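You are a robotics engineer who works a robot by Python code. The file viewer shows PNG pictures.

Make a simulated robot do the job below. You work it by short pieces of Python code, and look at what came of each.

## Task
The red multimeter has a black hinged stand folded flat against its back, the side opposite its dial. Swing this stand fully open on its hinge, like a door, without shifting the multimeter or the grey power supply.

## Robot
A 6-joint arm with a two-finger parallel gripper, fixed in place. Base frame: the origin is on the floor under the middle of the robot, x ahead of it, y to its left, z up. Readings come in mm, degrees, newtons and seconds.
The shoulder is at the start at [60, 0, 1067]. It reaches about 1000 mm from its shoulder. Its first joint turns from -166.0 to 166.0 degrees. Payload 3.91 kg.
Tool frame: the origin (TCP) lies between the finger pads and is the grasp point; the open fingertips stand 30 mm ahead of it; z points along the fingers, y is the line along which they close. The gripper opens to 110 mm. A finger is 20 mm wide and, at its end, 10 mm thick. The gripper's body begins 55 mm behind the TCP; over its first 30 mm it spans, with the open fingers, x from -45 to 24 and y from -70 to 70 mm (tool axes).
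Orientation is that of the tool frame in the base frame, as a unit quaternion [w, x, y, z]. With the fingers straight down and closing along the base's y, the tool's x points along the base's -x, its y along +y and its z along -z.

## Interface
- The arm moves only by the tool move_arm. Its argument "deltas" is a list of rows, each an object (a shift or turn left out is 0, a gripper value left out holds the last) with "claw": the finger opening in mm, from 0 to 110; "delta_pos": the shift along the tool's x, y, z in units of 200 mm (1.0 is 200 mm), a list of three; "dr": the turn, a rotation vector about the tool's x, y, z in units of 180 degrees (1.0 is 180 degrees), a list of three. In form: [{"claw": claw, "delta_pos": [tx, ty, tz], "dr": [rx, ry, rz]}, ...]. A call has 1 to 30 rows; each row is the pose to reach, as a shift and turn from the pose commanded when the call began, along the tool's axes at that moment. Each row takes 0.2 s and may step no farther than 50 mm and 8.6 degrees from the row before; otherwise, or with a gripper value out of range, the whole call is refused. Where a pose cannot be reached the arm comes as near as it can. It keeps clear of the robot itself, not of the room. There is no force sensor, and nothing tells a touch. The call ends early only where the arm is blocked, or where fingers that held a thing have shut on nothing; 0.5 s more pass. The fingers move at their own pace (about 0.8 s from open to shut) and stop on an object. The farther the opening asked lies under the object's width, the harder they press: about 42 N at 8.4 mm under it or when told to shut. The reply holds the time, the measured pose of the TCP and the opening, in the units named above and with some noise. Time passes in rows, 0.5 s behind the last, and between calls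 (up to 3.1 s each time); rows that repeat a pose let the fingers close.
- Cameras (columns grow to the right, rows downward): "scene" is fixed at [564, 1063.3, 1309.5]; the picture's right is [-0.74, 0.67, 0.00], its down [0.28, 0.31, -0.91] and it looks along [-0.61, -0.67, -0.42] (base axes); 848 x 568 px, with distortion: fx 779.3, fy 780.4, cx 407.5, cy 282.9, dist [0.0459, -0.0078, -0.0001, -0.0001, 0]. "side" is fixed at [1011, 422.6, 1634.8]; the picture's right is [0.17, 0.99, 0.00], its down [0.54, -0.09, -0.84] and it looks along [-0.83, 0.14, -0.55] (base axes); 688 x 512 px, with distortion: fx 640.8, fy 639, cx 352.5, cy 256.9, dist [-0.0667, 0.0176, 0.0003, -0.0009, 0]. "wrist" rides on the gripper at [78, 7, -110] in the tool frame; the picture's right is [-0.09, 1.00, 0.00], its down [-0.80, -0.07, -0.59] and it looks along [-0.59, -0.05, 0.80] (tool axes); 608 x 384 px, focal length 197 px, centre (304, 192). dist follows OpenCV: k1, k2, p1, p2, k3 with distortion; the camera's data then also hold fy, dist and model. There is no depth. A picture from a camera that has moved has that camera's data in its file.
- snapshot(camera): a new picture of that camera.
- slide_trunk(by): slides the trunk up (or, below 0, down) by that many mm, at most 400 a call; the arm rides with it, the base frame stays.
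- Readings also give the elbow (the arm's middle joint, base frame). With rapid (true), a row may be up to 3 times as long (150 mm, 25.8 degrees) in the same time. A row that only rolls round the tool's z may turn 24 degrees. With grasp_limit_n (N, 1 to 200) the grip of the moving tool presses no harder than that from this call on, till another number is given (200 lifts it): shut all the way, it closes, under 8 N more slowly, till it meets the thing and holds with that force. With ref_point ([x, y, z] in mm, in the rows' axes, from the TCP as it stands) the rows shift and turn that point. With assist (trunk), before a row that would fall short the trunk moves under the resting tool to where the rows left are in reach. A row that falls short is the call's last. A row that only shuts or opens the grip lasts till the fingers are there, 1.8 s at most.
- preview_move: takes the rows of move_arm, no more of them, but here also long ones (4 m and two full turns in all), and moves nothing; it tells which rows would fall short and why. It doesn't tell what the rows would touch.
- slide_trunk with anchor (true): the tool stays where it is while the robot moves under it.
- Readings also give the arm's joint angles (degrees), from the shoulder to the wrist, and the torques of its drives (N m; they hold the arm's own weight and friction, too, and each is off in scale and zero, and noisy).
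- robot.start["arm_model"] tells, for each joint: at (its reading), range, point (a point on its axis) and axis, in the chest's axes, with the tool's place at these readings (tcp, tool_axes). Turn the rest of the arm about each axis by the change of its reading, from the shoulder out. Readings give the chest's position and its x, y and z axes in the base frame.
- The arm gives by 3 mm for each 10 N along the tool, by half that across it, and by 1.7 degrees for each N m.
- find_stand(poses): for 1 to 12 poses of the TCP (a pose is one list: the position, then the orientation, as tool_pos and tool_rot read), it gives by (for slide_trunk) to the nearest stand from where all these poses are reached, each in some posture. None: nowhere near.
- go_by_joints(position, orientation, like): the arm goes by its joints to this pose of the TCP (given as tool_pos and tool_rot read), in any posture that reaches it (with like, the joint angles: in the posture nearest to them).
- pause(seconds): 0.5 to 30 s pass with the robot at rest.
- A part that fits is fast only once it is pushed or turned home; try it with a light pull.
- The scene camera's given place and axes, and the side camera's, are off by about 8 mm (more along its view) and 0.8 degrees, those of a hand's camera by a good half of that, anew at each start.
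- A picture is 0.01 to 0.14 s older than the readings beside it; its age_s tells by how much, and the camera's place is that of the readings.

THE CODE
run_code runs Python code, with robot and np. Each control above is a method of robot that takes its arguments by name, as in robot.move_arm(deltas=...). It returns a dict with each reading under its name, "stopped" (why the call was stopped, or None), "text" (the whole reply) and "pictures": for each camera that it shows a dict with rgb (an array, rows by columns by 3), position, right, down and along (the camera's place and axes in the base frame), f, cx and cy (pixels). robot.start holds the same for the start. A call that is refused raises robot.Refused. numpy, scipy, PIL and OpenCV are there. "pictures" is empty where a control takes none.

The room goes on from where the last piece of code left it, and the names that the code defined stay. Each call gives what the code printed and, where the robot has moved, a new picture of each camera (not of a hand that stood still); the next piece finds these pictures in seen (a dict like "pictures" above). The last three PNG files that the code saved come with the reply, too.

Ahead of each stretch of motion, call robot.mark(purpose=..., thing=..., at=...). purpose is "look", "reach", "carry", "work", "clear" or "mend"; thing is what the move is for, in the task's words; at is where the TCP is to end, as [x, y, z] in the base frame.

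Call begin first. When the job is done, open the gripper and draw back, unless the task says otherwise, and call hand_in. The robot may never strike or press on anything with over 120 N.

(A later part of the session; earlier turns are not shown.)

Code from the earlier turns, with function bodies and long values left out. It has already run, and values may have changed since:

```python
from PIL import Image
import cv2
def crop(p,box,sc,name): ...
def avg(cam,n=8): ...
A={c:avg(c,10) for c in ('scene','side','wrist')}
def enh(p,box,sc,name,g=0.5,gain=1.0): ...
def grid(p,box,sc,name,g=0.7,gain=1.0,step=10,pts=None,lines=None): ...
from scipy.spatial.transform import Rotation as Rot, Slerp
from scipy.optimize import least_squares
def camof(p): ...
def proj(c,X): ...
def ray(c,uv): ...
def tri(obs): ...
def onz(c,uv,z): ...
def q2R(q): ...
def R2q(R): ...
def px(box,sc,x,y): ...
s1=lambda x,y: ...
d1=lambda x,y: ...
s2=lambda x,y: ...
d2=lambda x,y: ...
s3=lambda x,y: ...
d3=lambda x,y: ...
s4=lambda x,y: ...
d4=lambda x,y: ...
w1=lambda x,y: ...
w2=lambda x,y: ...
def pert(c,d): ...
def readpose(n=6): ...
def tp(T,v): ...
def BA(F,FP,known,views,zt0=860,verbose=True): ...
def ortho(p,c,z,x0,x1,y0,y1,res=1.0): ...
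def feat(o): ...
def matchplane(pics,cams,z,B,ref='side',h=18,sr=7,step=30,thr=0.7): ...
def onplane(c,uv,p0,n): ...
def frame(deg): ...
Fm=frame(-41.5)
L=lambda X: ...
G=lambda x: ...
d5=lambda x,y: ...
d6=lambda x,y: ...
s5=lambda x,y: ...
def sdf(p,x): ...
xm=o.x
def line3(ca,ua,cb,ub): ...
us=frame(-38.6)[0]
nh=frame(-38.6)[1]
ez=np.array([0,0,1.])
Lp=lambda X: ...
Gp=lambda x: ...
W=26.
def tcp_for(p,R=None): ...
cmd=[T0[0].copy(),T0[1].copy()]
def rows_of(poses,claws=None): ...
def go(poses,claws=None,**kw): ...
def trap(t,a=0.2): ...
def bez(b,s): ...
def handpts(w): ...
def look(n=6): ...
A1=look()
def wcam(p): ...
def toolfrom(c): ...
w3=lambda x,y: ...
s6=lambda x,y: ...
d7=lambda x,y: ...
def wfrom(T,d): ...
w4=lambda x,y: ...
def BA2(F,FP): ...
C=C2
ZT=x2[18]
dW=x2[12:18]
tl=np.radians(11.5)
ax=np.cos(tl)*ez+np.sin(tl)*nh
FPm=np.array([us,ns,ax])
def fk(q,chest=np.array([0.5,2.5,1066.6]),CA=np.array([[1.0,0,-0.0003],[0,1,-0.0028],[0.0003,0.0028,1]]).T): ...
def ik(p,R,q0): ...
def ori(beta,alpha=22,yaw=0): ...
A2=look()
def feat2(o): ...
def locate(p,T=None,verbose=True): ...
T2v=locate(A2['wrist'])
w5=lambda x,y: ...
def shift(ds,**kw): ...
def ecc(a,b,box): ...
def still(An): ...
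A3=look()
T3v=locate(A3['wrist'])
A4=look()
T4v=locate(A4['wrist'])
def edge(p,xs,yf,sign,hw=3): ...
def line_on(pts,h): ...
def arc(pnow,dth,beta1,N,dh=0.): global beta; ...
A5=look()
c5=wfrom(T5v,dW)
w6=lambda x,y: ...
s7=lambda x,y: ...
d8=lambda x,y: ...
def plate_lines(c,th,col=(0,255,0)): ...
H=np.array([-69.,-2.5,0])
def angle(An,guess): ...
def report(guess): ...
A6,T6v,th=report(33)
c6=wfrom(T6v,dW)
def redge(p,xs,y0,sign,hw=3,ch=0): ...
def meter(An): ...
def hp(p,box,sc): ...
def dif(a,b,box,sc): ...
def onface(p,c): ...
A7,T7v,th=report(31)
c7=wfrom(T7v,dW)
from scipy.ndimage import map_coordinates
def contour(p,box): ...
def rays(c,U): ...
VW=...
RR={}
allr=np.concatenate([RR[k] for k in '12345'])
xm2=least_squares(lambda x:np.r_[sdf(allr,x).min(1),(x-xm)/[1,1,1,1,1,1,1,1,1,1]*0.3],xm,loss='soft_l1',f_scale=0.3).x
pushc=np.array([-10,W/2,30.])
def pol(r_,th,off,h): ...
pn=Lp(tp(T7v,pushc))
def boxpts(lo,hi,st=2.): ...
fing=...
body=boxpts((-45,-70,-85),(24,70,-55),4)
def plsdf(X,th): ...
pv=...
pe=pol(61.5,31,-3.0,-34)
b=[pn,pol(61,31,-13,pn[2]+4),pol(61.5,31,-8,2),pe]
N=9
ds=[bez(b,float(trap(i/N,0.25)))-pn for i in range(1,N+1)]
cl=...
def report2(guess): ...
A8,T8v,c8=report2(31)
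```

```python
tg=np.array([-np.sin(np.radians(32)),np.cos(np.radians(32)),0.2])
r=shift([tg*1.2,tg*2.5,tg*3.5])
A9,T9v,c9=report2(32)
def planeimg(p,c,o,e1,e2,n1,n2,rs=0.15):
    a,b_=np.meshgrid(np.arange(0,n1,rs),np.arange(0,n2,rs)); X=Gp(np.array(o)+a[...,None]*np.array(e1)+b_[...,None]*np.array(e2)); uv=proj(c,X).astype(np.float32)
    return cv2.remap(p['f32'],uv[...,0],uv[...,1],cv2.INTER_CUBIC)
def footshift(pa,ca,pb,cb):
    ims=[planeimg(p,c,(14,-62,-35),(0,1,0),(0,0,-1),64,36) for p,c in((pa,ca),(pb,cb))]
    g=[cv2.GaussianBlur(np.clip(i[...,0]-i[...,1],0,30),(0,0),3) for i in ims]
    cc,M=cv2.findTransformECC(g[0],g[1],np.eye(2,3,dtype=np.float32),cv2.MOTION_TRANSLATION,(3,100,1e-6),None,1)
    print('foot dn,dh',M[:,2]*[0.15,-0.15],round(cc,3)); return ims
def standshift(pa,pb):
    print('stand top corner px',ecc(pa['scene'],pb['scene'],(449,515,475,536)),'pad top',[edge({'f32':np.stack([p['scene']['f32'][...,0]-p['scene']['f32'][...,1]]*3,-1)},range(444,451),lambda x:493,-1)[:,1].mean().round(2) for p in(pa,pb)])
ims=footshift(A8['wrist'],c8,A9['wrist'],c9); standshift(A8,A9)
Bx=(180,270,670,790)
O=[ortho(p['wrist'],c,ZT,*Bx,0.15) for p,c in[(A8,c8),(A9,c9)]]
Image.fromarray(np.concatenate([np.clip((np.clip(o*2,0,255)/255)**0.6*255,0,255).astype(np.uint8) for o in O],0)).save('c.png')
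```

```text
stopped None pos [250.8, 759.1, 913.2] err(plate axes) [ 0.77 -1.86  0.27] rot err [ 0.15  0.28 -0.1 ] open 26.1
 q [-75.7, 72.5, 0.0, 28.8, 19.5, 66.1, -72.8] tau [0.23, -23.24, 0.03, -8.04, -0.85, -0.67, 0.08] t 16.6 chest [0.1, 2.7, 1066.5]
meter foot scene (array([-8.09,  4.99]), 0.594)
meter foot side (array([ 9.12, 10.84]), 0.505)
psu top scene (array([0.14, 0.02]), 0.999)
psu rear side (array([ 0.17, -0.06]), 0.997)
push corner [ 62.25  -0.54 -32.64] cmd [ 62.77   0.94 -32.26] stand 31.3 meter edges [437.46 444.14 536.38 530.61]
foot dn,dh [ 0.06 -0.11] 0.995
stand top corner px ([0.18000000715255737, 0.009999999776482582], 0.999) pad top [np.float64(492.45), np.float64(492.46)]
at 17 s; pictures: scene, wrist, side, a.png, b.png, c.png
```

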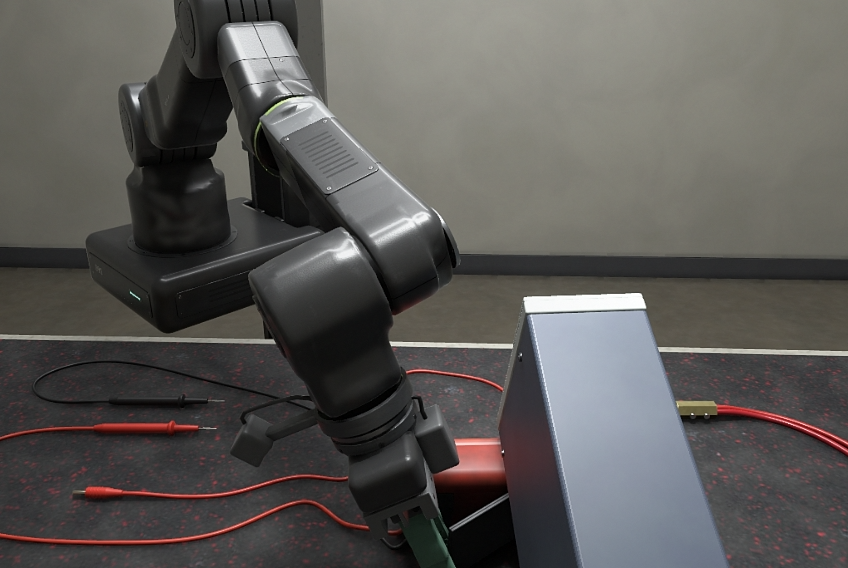

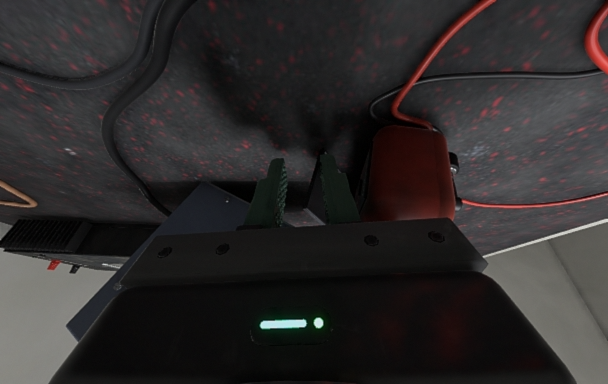

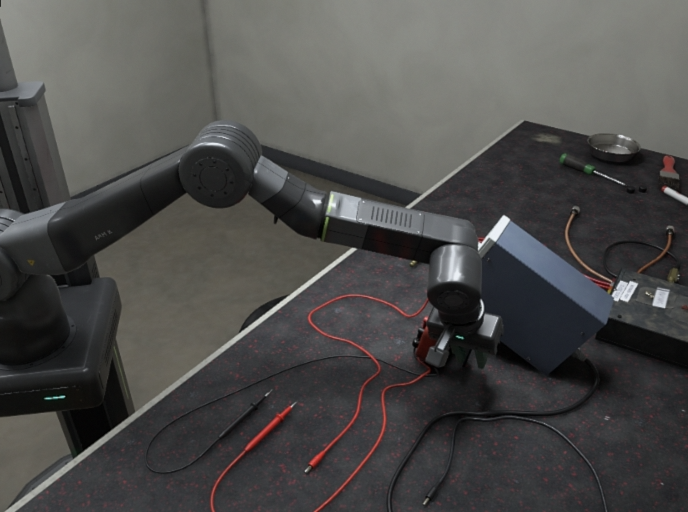

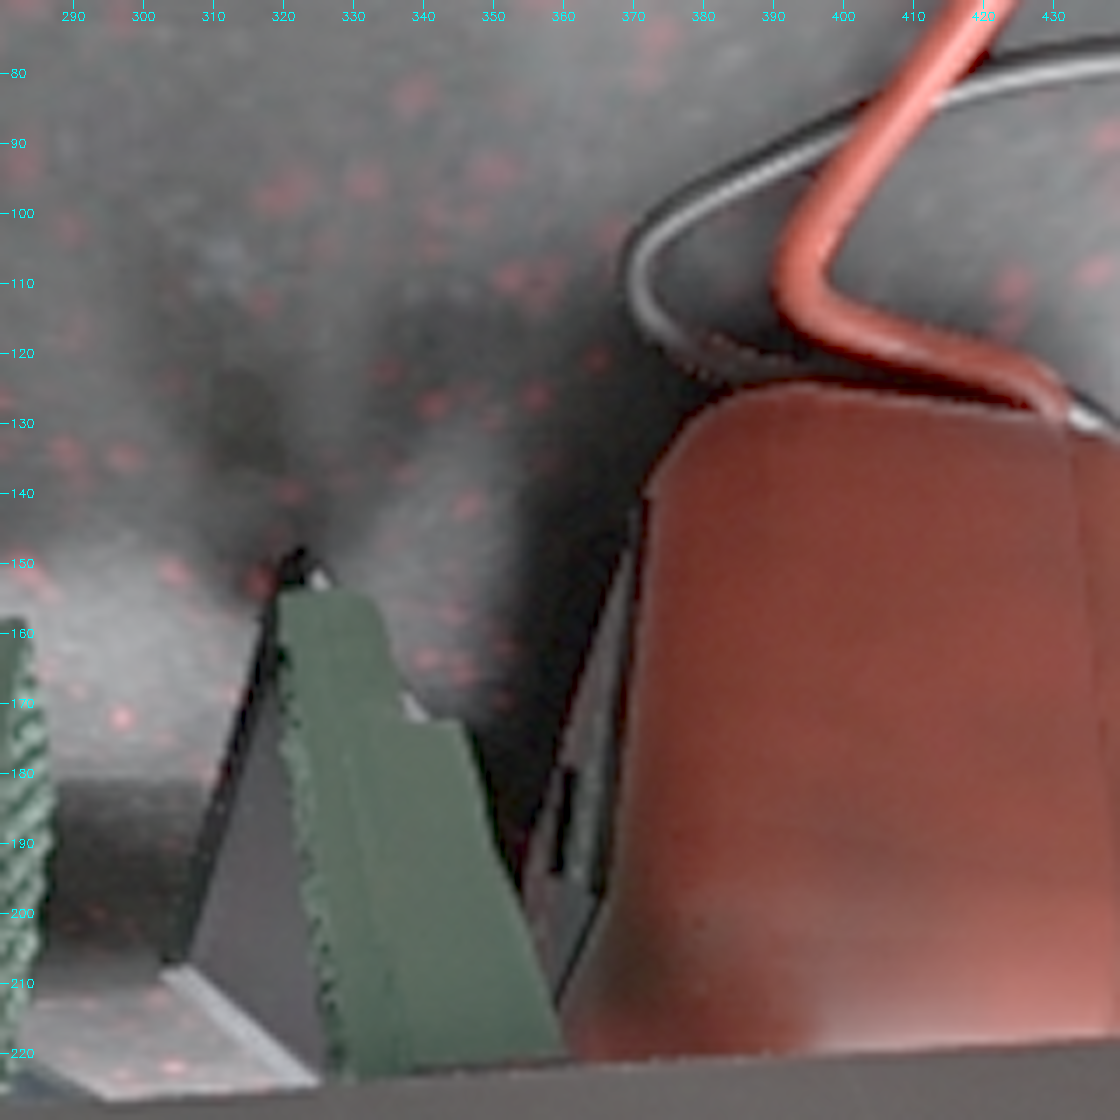

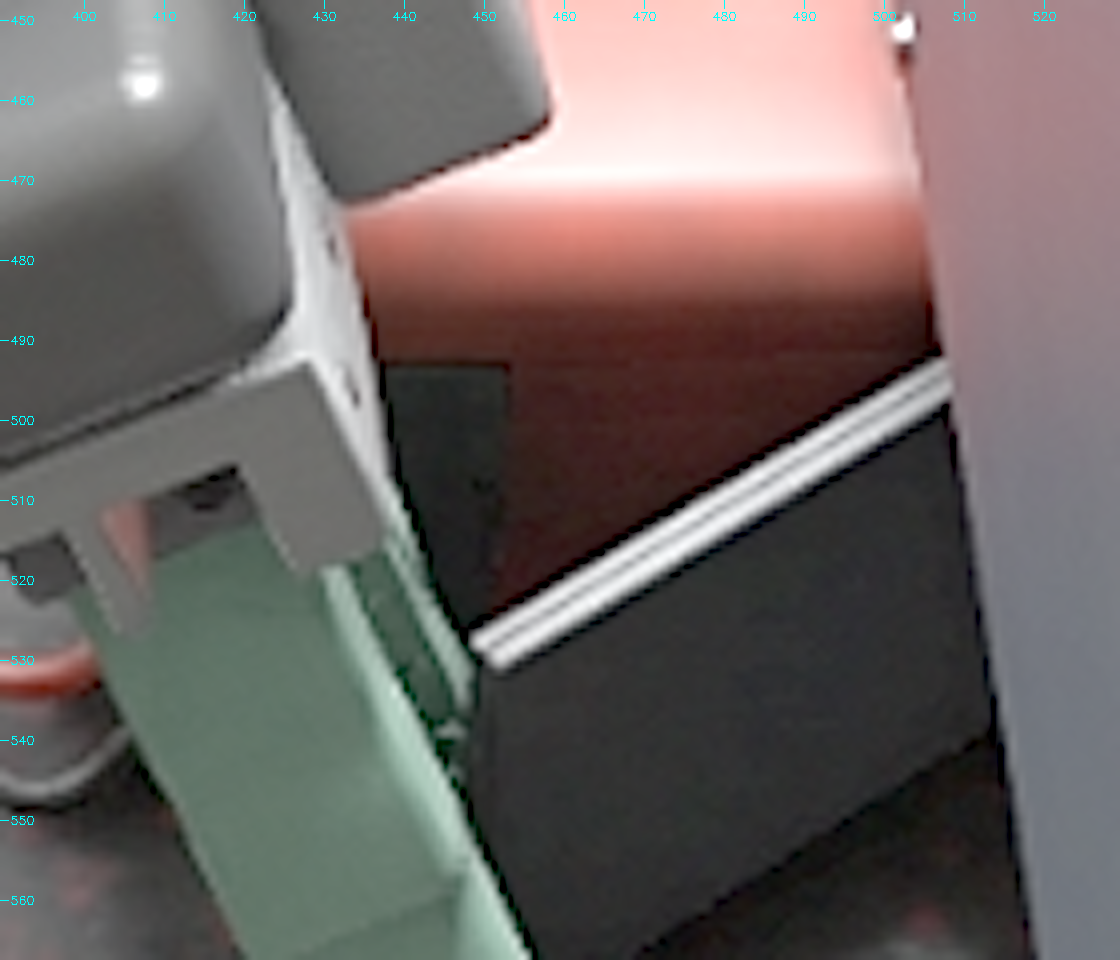

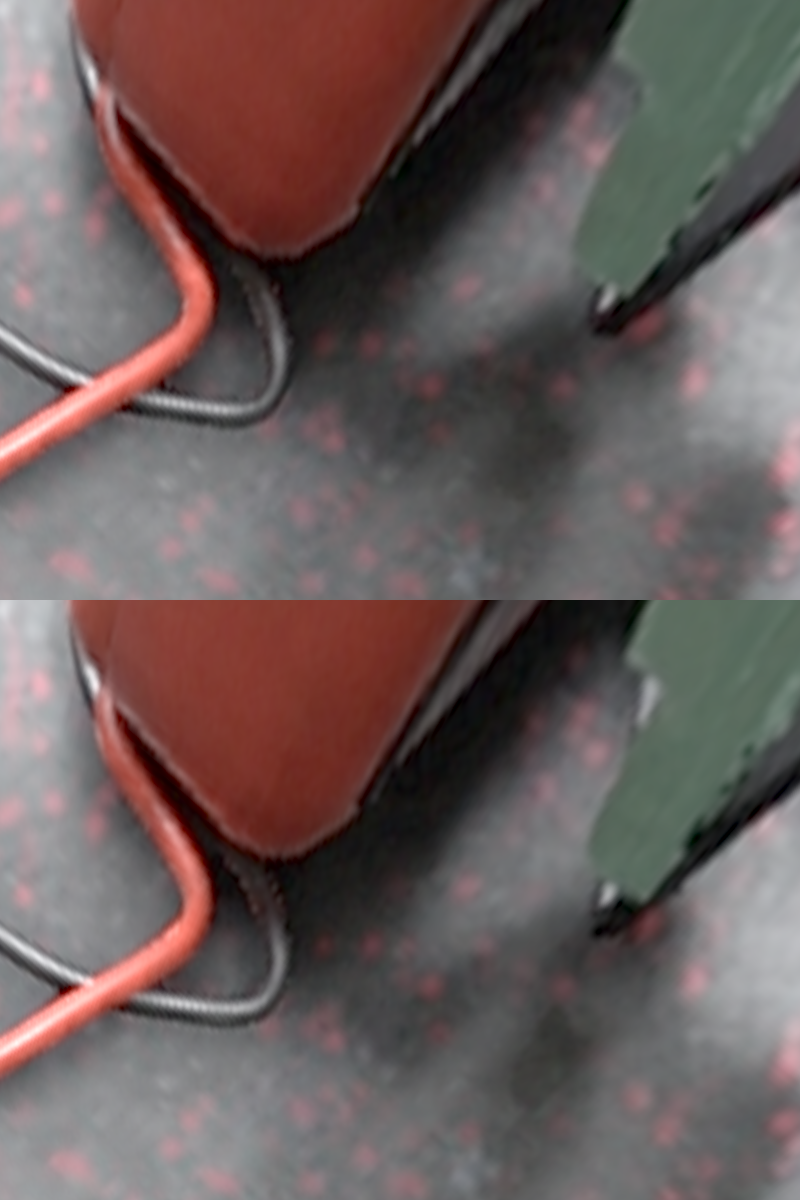

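```python
tg[2]=0.28
r=shift([tg*1.3,tg*2.6])
A10,T10v,c10=report2(32)
ims=footshift(A8['wrist'],c8,A10['wrist'],c10); standshift(A8,A10)
O=[ortho(p['wrist'],c,ZT,*Bx,0.15) for p,c in[(A8,c8),(A10,c10)]]
Image.fromarray(np.concatenate([np.clip((np.clip(o*2,0,255)/255)**0.6*255,0,255).astype(np.uint8) for o in O],0)).save('c.png')
```

```text
stopped None pos [251.2, 761.7, 912.4] err(plate axes) [ 0.84 -1.67 -0.79] rot err [ 0.04  0.32 -0.08] open 26.1
 q [-75.8, 72.9, 0.0, 27.9, 19.4, 66.6, -72.6] tau [-0.15, -23.47, -0.03, -8.36, -0.66, -0.91, 0.09] t 17.2 chest [0.1, 2.5, 1066.6]
meter foot scene (array([-5.75,  4.87]), 0.626)
meter foot side (array([ 8.62, 14.48]), 0.415)
psu top scene (array([0.3 , 0.01]), 0.999)
psu rear side (array([ 0.19, -0.08]), 0.996)
push corner [ 62.27   1.26 -31.92] cmd [ 62.72   3.54 -31.53] stand 32.9 meter edges [437.44 444.07 536.28 531.46]
foot dn,dh [0.3  0.24] 0.994
stand top corner px ([1.9299999475479126, 1.159999966621399], 0.993) pad top [np.float64(492.45), np.float64(492.43)]
at 17 s; pictures: scene, wrist, side, a.png, b.png, c.png
```

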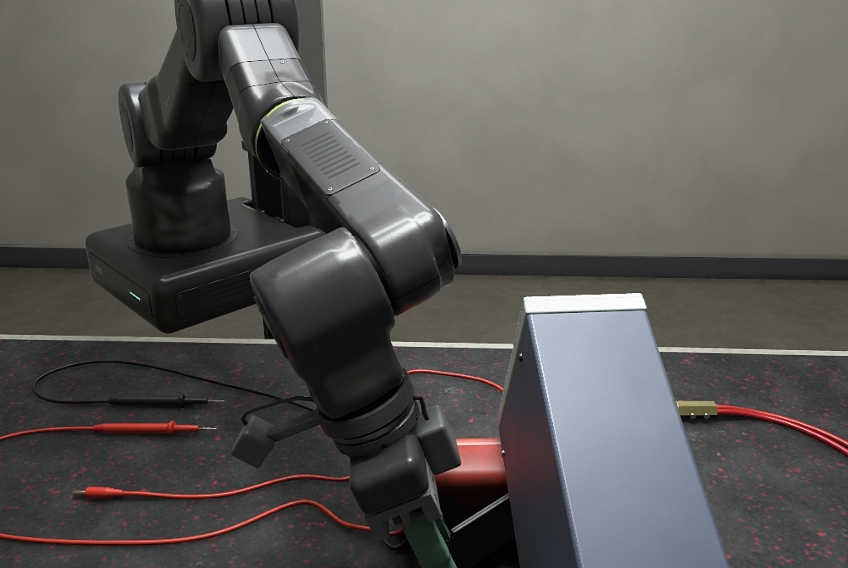

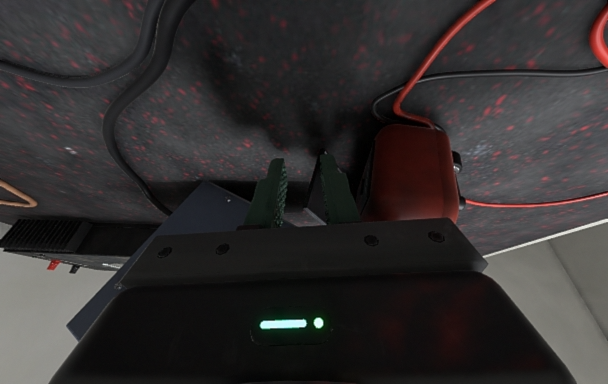

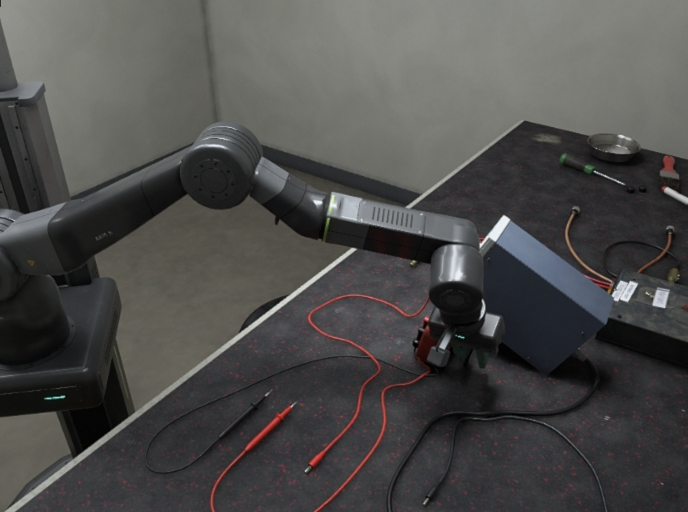

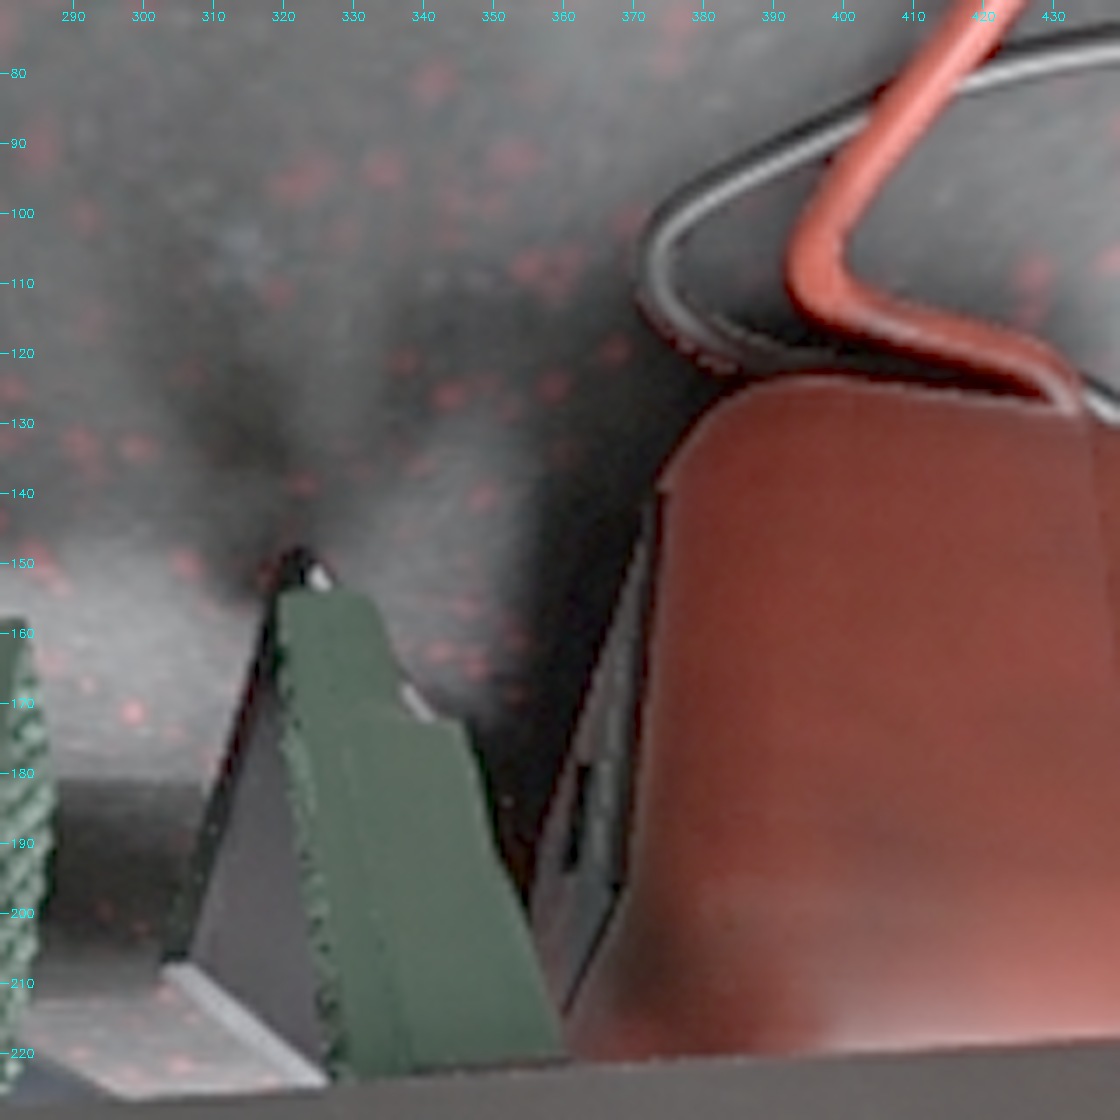

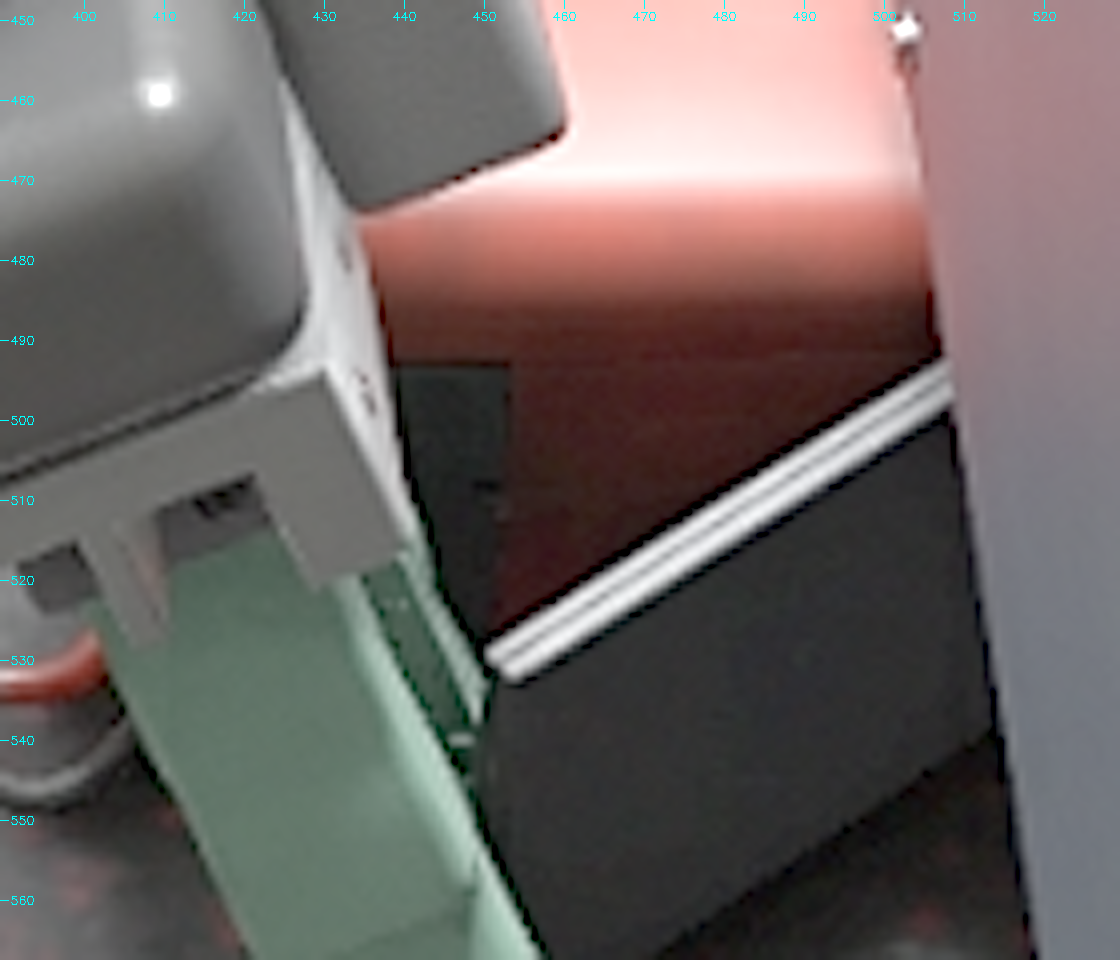

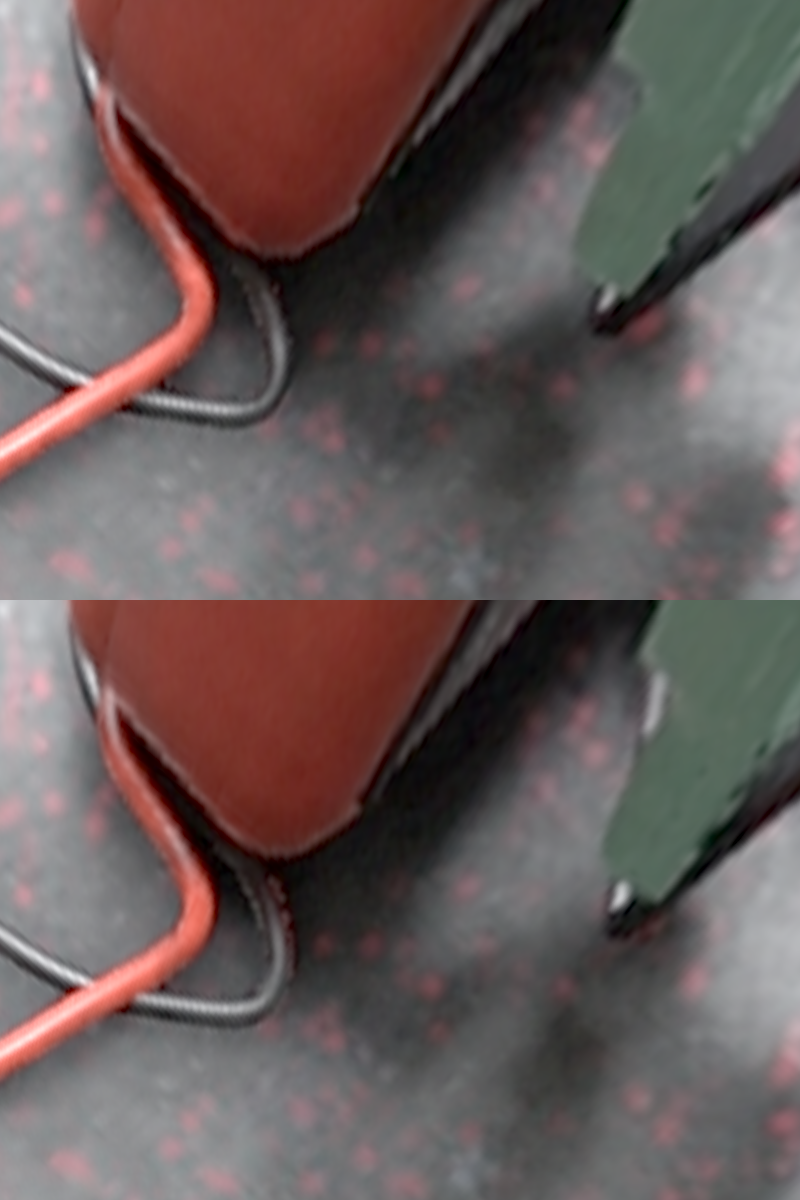

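```python
def pushstep(T,dth,lift=0.03,N=3):
    p=Lp(tp(T,pushc)); ds=[]
    for i in range(1,N+1):
        d=Rot.from_euler('z',dth*i/N,degrees=True).apply(p-H)+H-p; d[2]=d[1]*np.tan(tl)+lift*np.hypot(*d[:2]); ds.append(d)
    return shift(ds)
def padx(An):
    a=An['scene']['f32']; g=(a[...,0]-a[...,1])[495:506,446:462].mean(0); lo,hi=g[1:4].mean(),g[-4:].mean(); return (446+np.clip((hi-g)/(hi-lo),0,1).sum()-0.5).round(2)
def report3(guess):
    An=look(); T=locate(An['wrist'],verbose=False); c=wfrom(T,dW)
    def f(X):
        p=Lp(X)-H; return np.array([np.hypot(*p[:2]),np.degrees(np.arctan2(p[1],p[0])),X[2]-ZT])
    th=angle(An,guess)
    print('finger r,ang,z',f(tp(T,pushc)),'cmd',f(tp(cmd,pushc)),'STAND',th,'meter top',np.array(meter(An))[:2],'padx',padx(An),'psu',np.array(ecc(A['scene'],An['scene'],(515,285,655,325))[0]))
    footshift(A8['wrist'],c8,An['wrist'],c)
    grid(An['wrist'],(280,70,470,230),6,'a.png',0.5,1.5)
    grid(An['scene'],(390,428,530,568),7,'b.png',0.5,1.5)
    return An,T,c,th
print(padx(A8),padx(A9),padx(A10))
r=pushstep(T10v,3.3)
A11,T11v,c11,th=report3(36)
```

```text
453.75 453.66 453.86
stopped None pos [253.5, 764.0, 913.7] err(plate axes) [ 3.2  -1.74  0.41] rot err [-0.12  0.24 -0.15] open 26.4
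 q [-75.7, 73.5, 0.0, 26.5, 19.4, 67.4, -72.4] tau [-0.64, -22.65, -0.02, -8.21, -0.53, -1.62, 0.11] t 18.0 chest [0.3, 1.5, 1067.2]
finger r,ang,z [62.7  34.57 27.57] cmd [62.95 37.5  27.4 ] STAND 36.0 meter top [438.49 445.38] padx 454.66 psu [0.36 0.  ]
foot dn,dh [2.68 0.2 ] 0.988
at 18 s; pictures: scene, wrist, side, a.png, b.png
```

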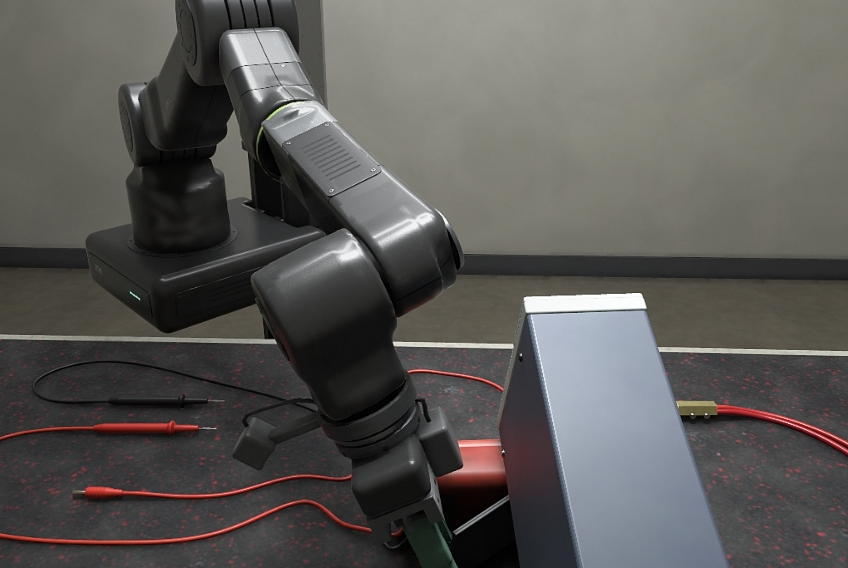

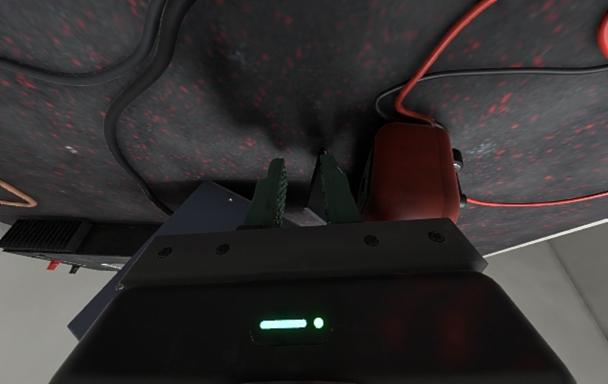

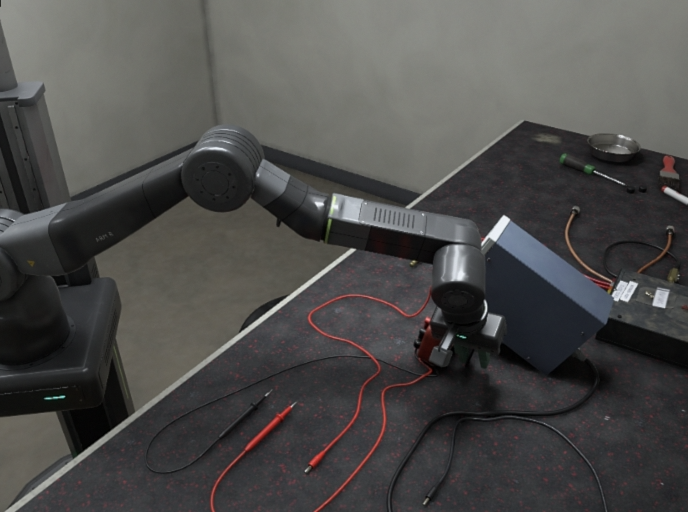

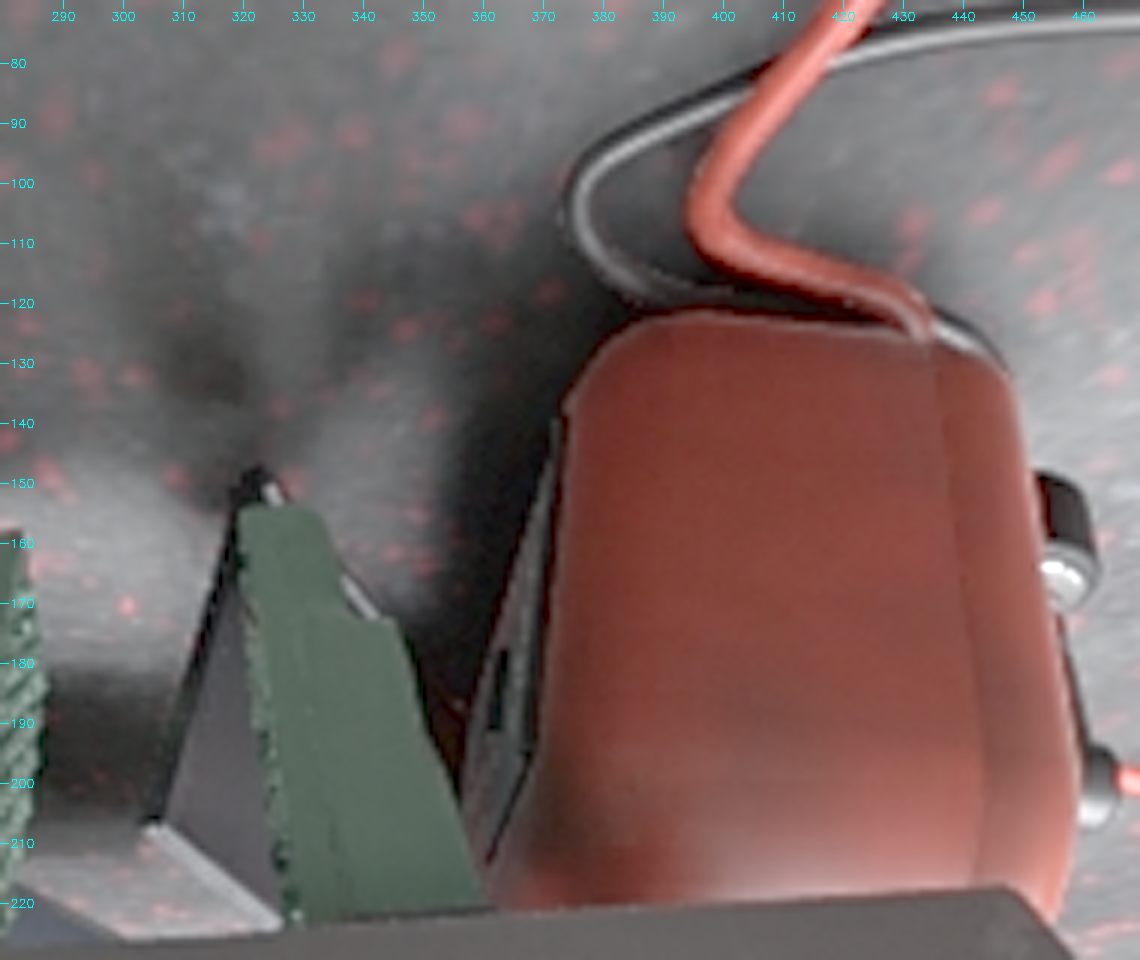

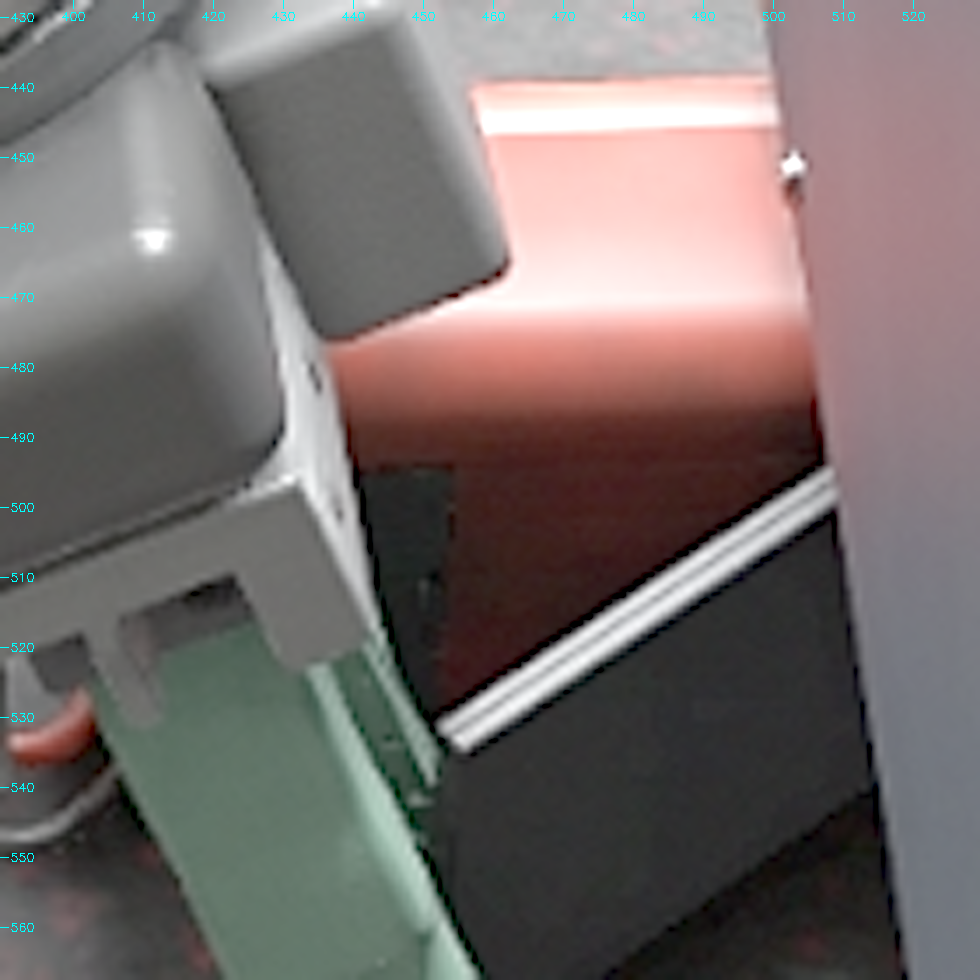

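```python
def standline(An,y0,sl_):
    k,s=line_on(edge(An['scene'],range(461,505),lambda x:y0-(x-460)*sl_,-1,2),0)
    Q=proj(C['scene'],Gp([(u,np.polyval(k,u),0) for u in(-10,-60)])); kk=np.polyfit(Q[:,0],Q[:,1],1)
    k,s=line_on(edge(An['scene'],range(461,505),lambda x:np.polyval(kk,x),-1,2),0)
    return np.degrees(np.arctan(k[0])).round(2),np.polyval(k,-69).round(2),s.round(2)
print('8',standline(A8,526.3,0.585),'10',standline(A10,528.7,0.62),'11',standline(A11,532.5,0.665))
def meterline(An):
    P_=edge(An['scene'],range(463,498),lambda x:444.5,-1,3); k,s=line_on(P_,11); return np.array([np.degrees(k[0]),np.polyval(k,-25),np.polyval(k,-62),s])
m0=meterline(A)
for n,An in[('8',A8),('10',A10),('11',A11)]: print(n,meterline(An)-m0)
```

```text
8 (np.float64(30.89), np.float64(-0.69), np.float64(0.06)) 10 (np.float64(32.38), np.float64(-0.55), np.float64(0.05)) 11 (np.float64(33.43), np.float64(0.72), np.float64(0.05))
8 [ 0.43  0.57  0.29 -0.01]
10 [ 0.45  0.54  0.25 -0.01]
11 [1.52 2.41 1.42 0.02]
at 18 s; pictures: none, as the robot has not moved
```

```python
back=np.array([np.sin(np.radians(35)),-np.cos(np.radians(35)),-0.16])@FPm
e=us*45-nh*15+ez*150
b=[back*6+ez*1,back*9+ax*35,back*8+ax*70+us*12,e]
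N=10; D=[back*3,back*6+ez*1]+[bez(b,float(trap(0.08+0.92*i/N,0.25))) for i in range(1,N+1)]
base=T11v[0]-back*2.8
for d in D:
    T=(base+d,T11v[1]); print(d.round(1),plsdf(tp(T,fing),34.6).round(1),sdf(tp(T,np.r_[fing,body]),xm2).min().round(1),(tp(T,fing)[:,2].min()-ZT).round(0))
path=[(cmd[0]+d,cmd[1]) for d in D]; claws=[110 if d[2]>105 else W for d in D]
pr=robot.preview_move(deltas=rows_of(path,claws))['text']; print(pr)
assert 'every row' in pr
robot.mark(purpose='clear',thing='black hinged stand',at=path[-1][0].tolist())
r=go(path,claws)
A12=look(); still(A12)
print('stand',standline(A12,532.3,0.665),'meter',meterline(A12)-m0)
Image.fromarray(np.concatenate([enh(p['scene'],(380,418,540,568),5,None,0.6,1.4) for p in(A,A12)],1)).save('a.png')
Image.fromarray(np.concatenate([enh(p['side'],(400,280,500,380),8,None,0.6,1.4) for p in(A,A12)],1)).save('b.png')
```

```text
[-0.2 -3.   0. ] -2.3 13.0 19.0
[-0.4 -6.1  1. ] 0.9 10.6 20.0
[ 0.7 -5.6  9. ] 1.6 12.3 28.0
[ 2.8 -5.3 20. ] 3.0 14.7 39.0
[ 5.7 -5.7 33.4] 5.7 19.7 53.0
[ 9.1 -7.3 48.3] 18.6 24.8 68.0
[ 12.7 -10.4  65. ] 35.6 29.8 84.0
[ 16.5 -15.3  84.2] 55.6 41.6 103.0
[ 20.2 -22.5 106.2] 79.0 59.5 125.0
[ 23.4 -31.1 129.1] 103.6 80.6 148.0
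[ 25.2 -37.5 144.6] 120.3 95.6 164.0
[ 25.8 -39.8 150. ] 126.2 101.0 169.0
every row is in reach
stopped None pos [276.8, 725.6, 1062.9] err(plate axes) [ 0.37 -2.04 -0.46] rot err [0.14 0.17 0.06] open 110.3
 q [-73.1, 60.5, 0.0, 29.3, 18.8, 77.6, -71.3] tau [0.26, -21.94, 0.01, -7.73, -0.82, -0.25, 0.02] t 21.0 chest [0.4, 2.0, 1067.2]
meter foot scene (array([-0.93,  1.84]), 0.98)
meter foot side (array([1.93, 0.96]), 0.94)
psu top scene (array([0.32, 0.  ]), 0.999)
psu rear side (array([ 0.08, -0.1 ]), 0.996)
stand (np.float64(33.62), np.float64(0.88), np.float64(0.05)) meter [1.61 2.63 1.59 0.04]
at 21 s; pictures: scene, wrist, side, a.png, b.png
```

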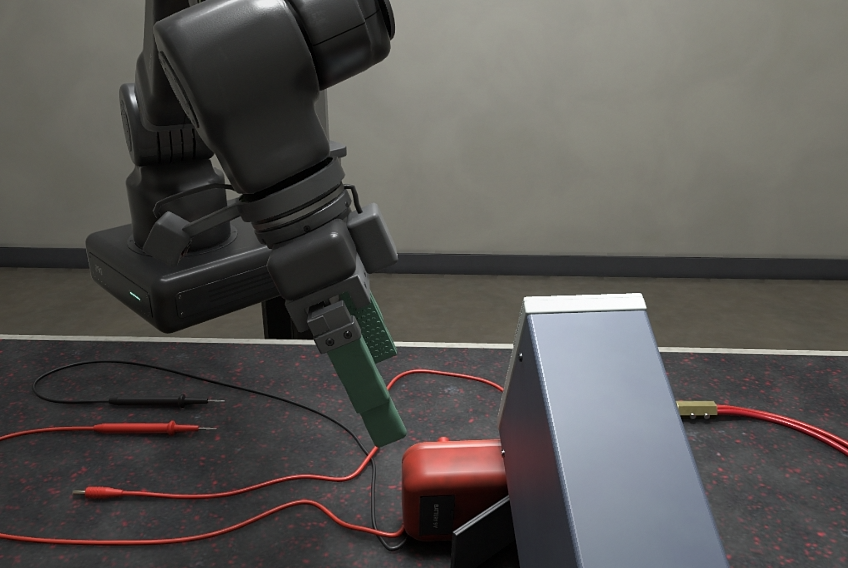

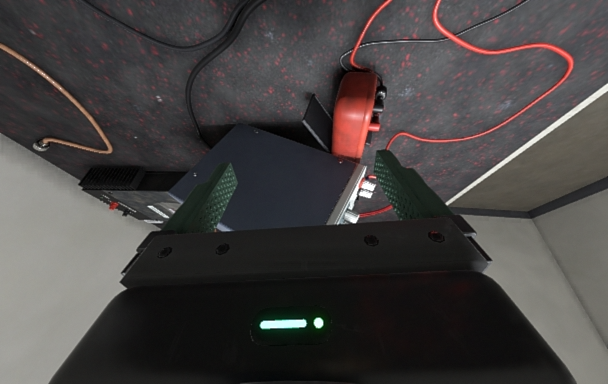

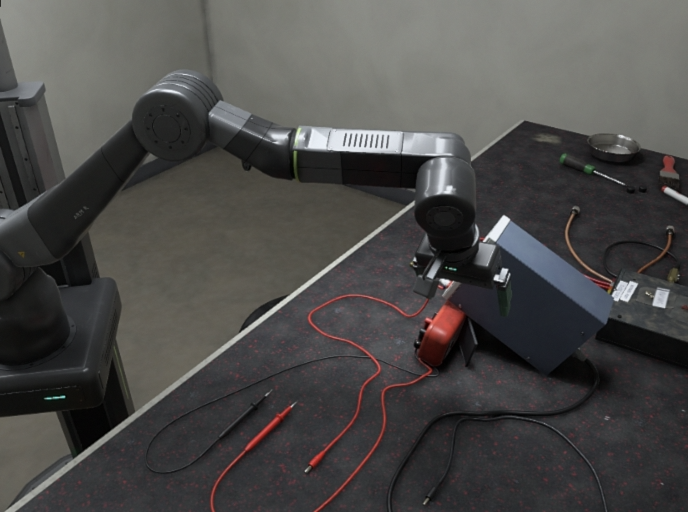

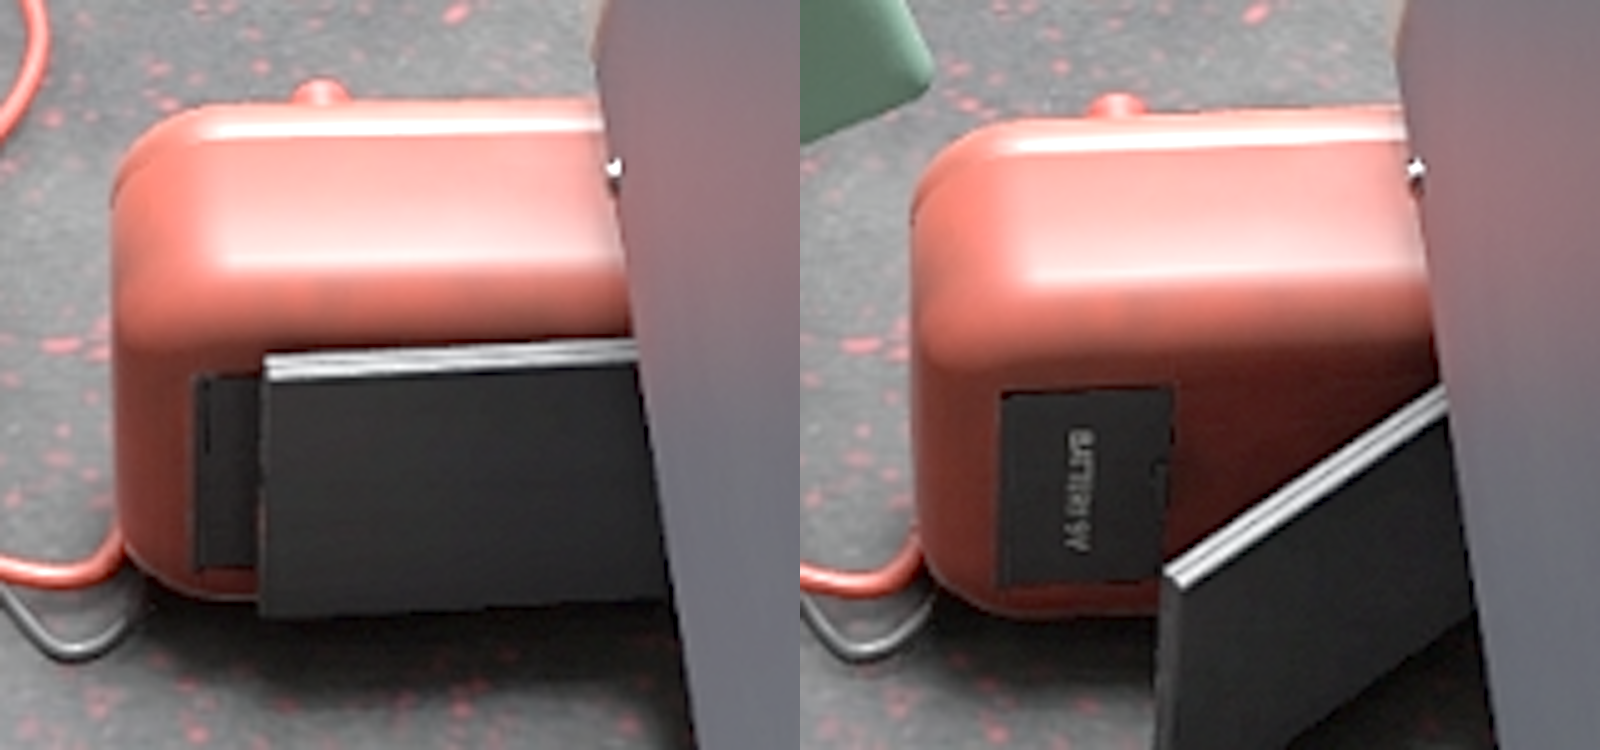

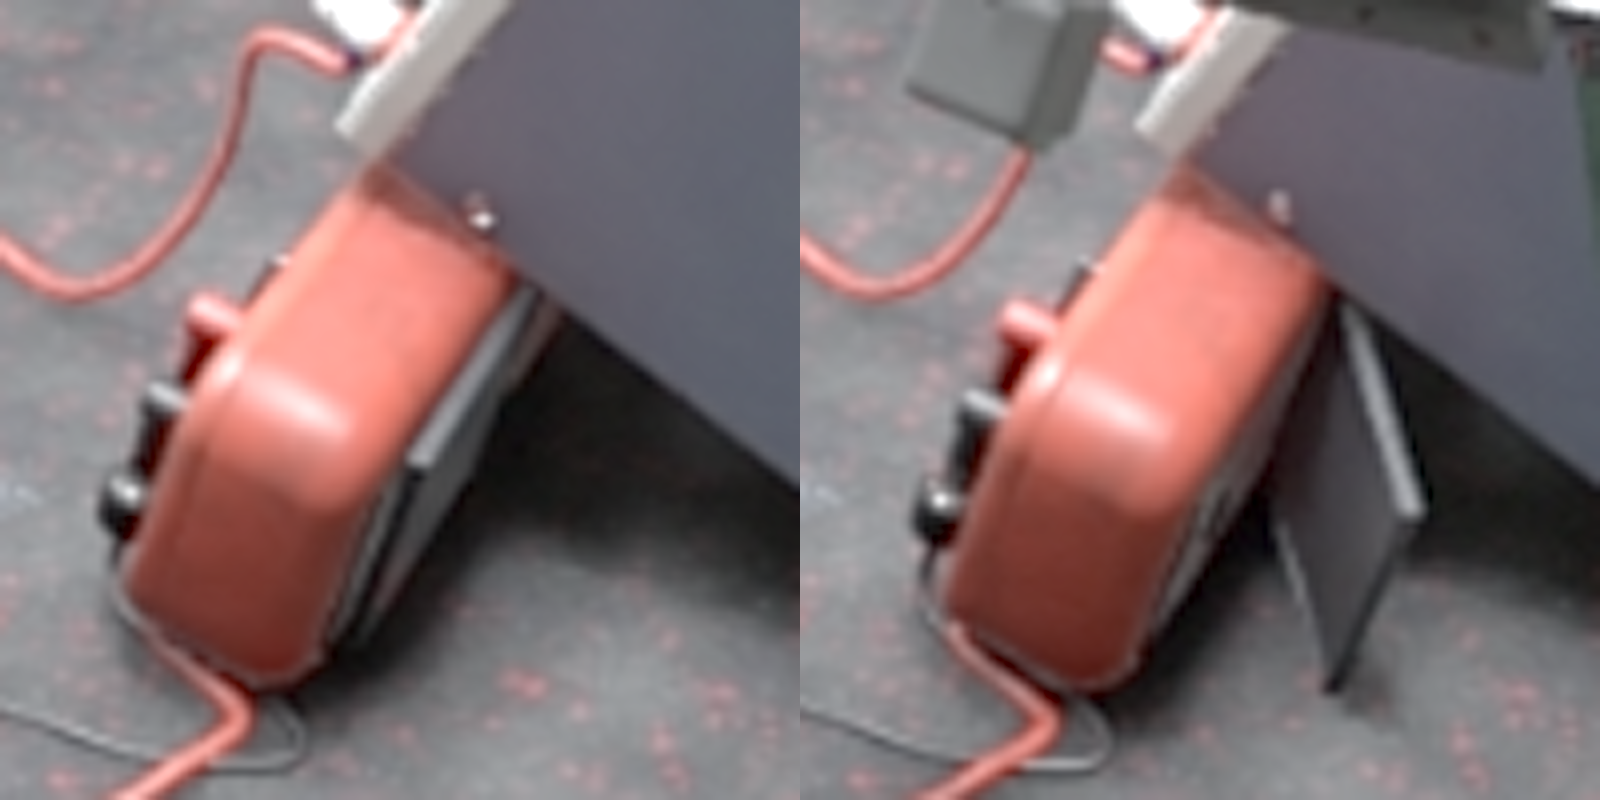

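Request:
hand_in()

```text
Handed in.
```

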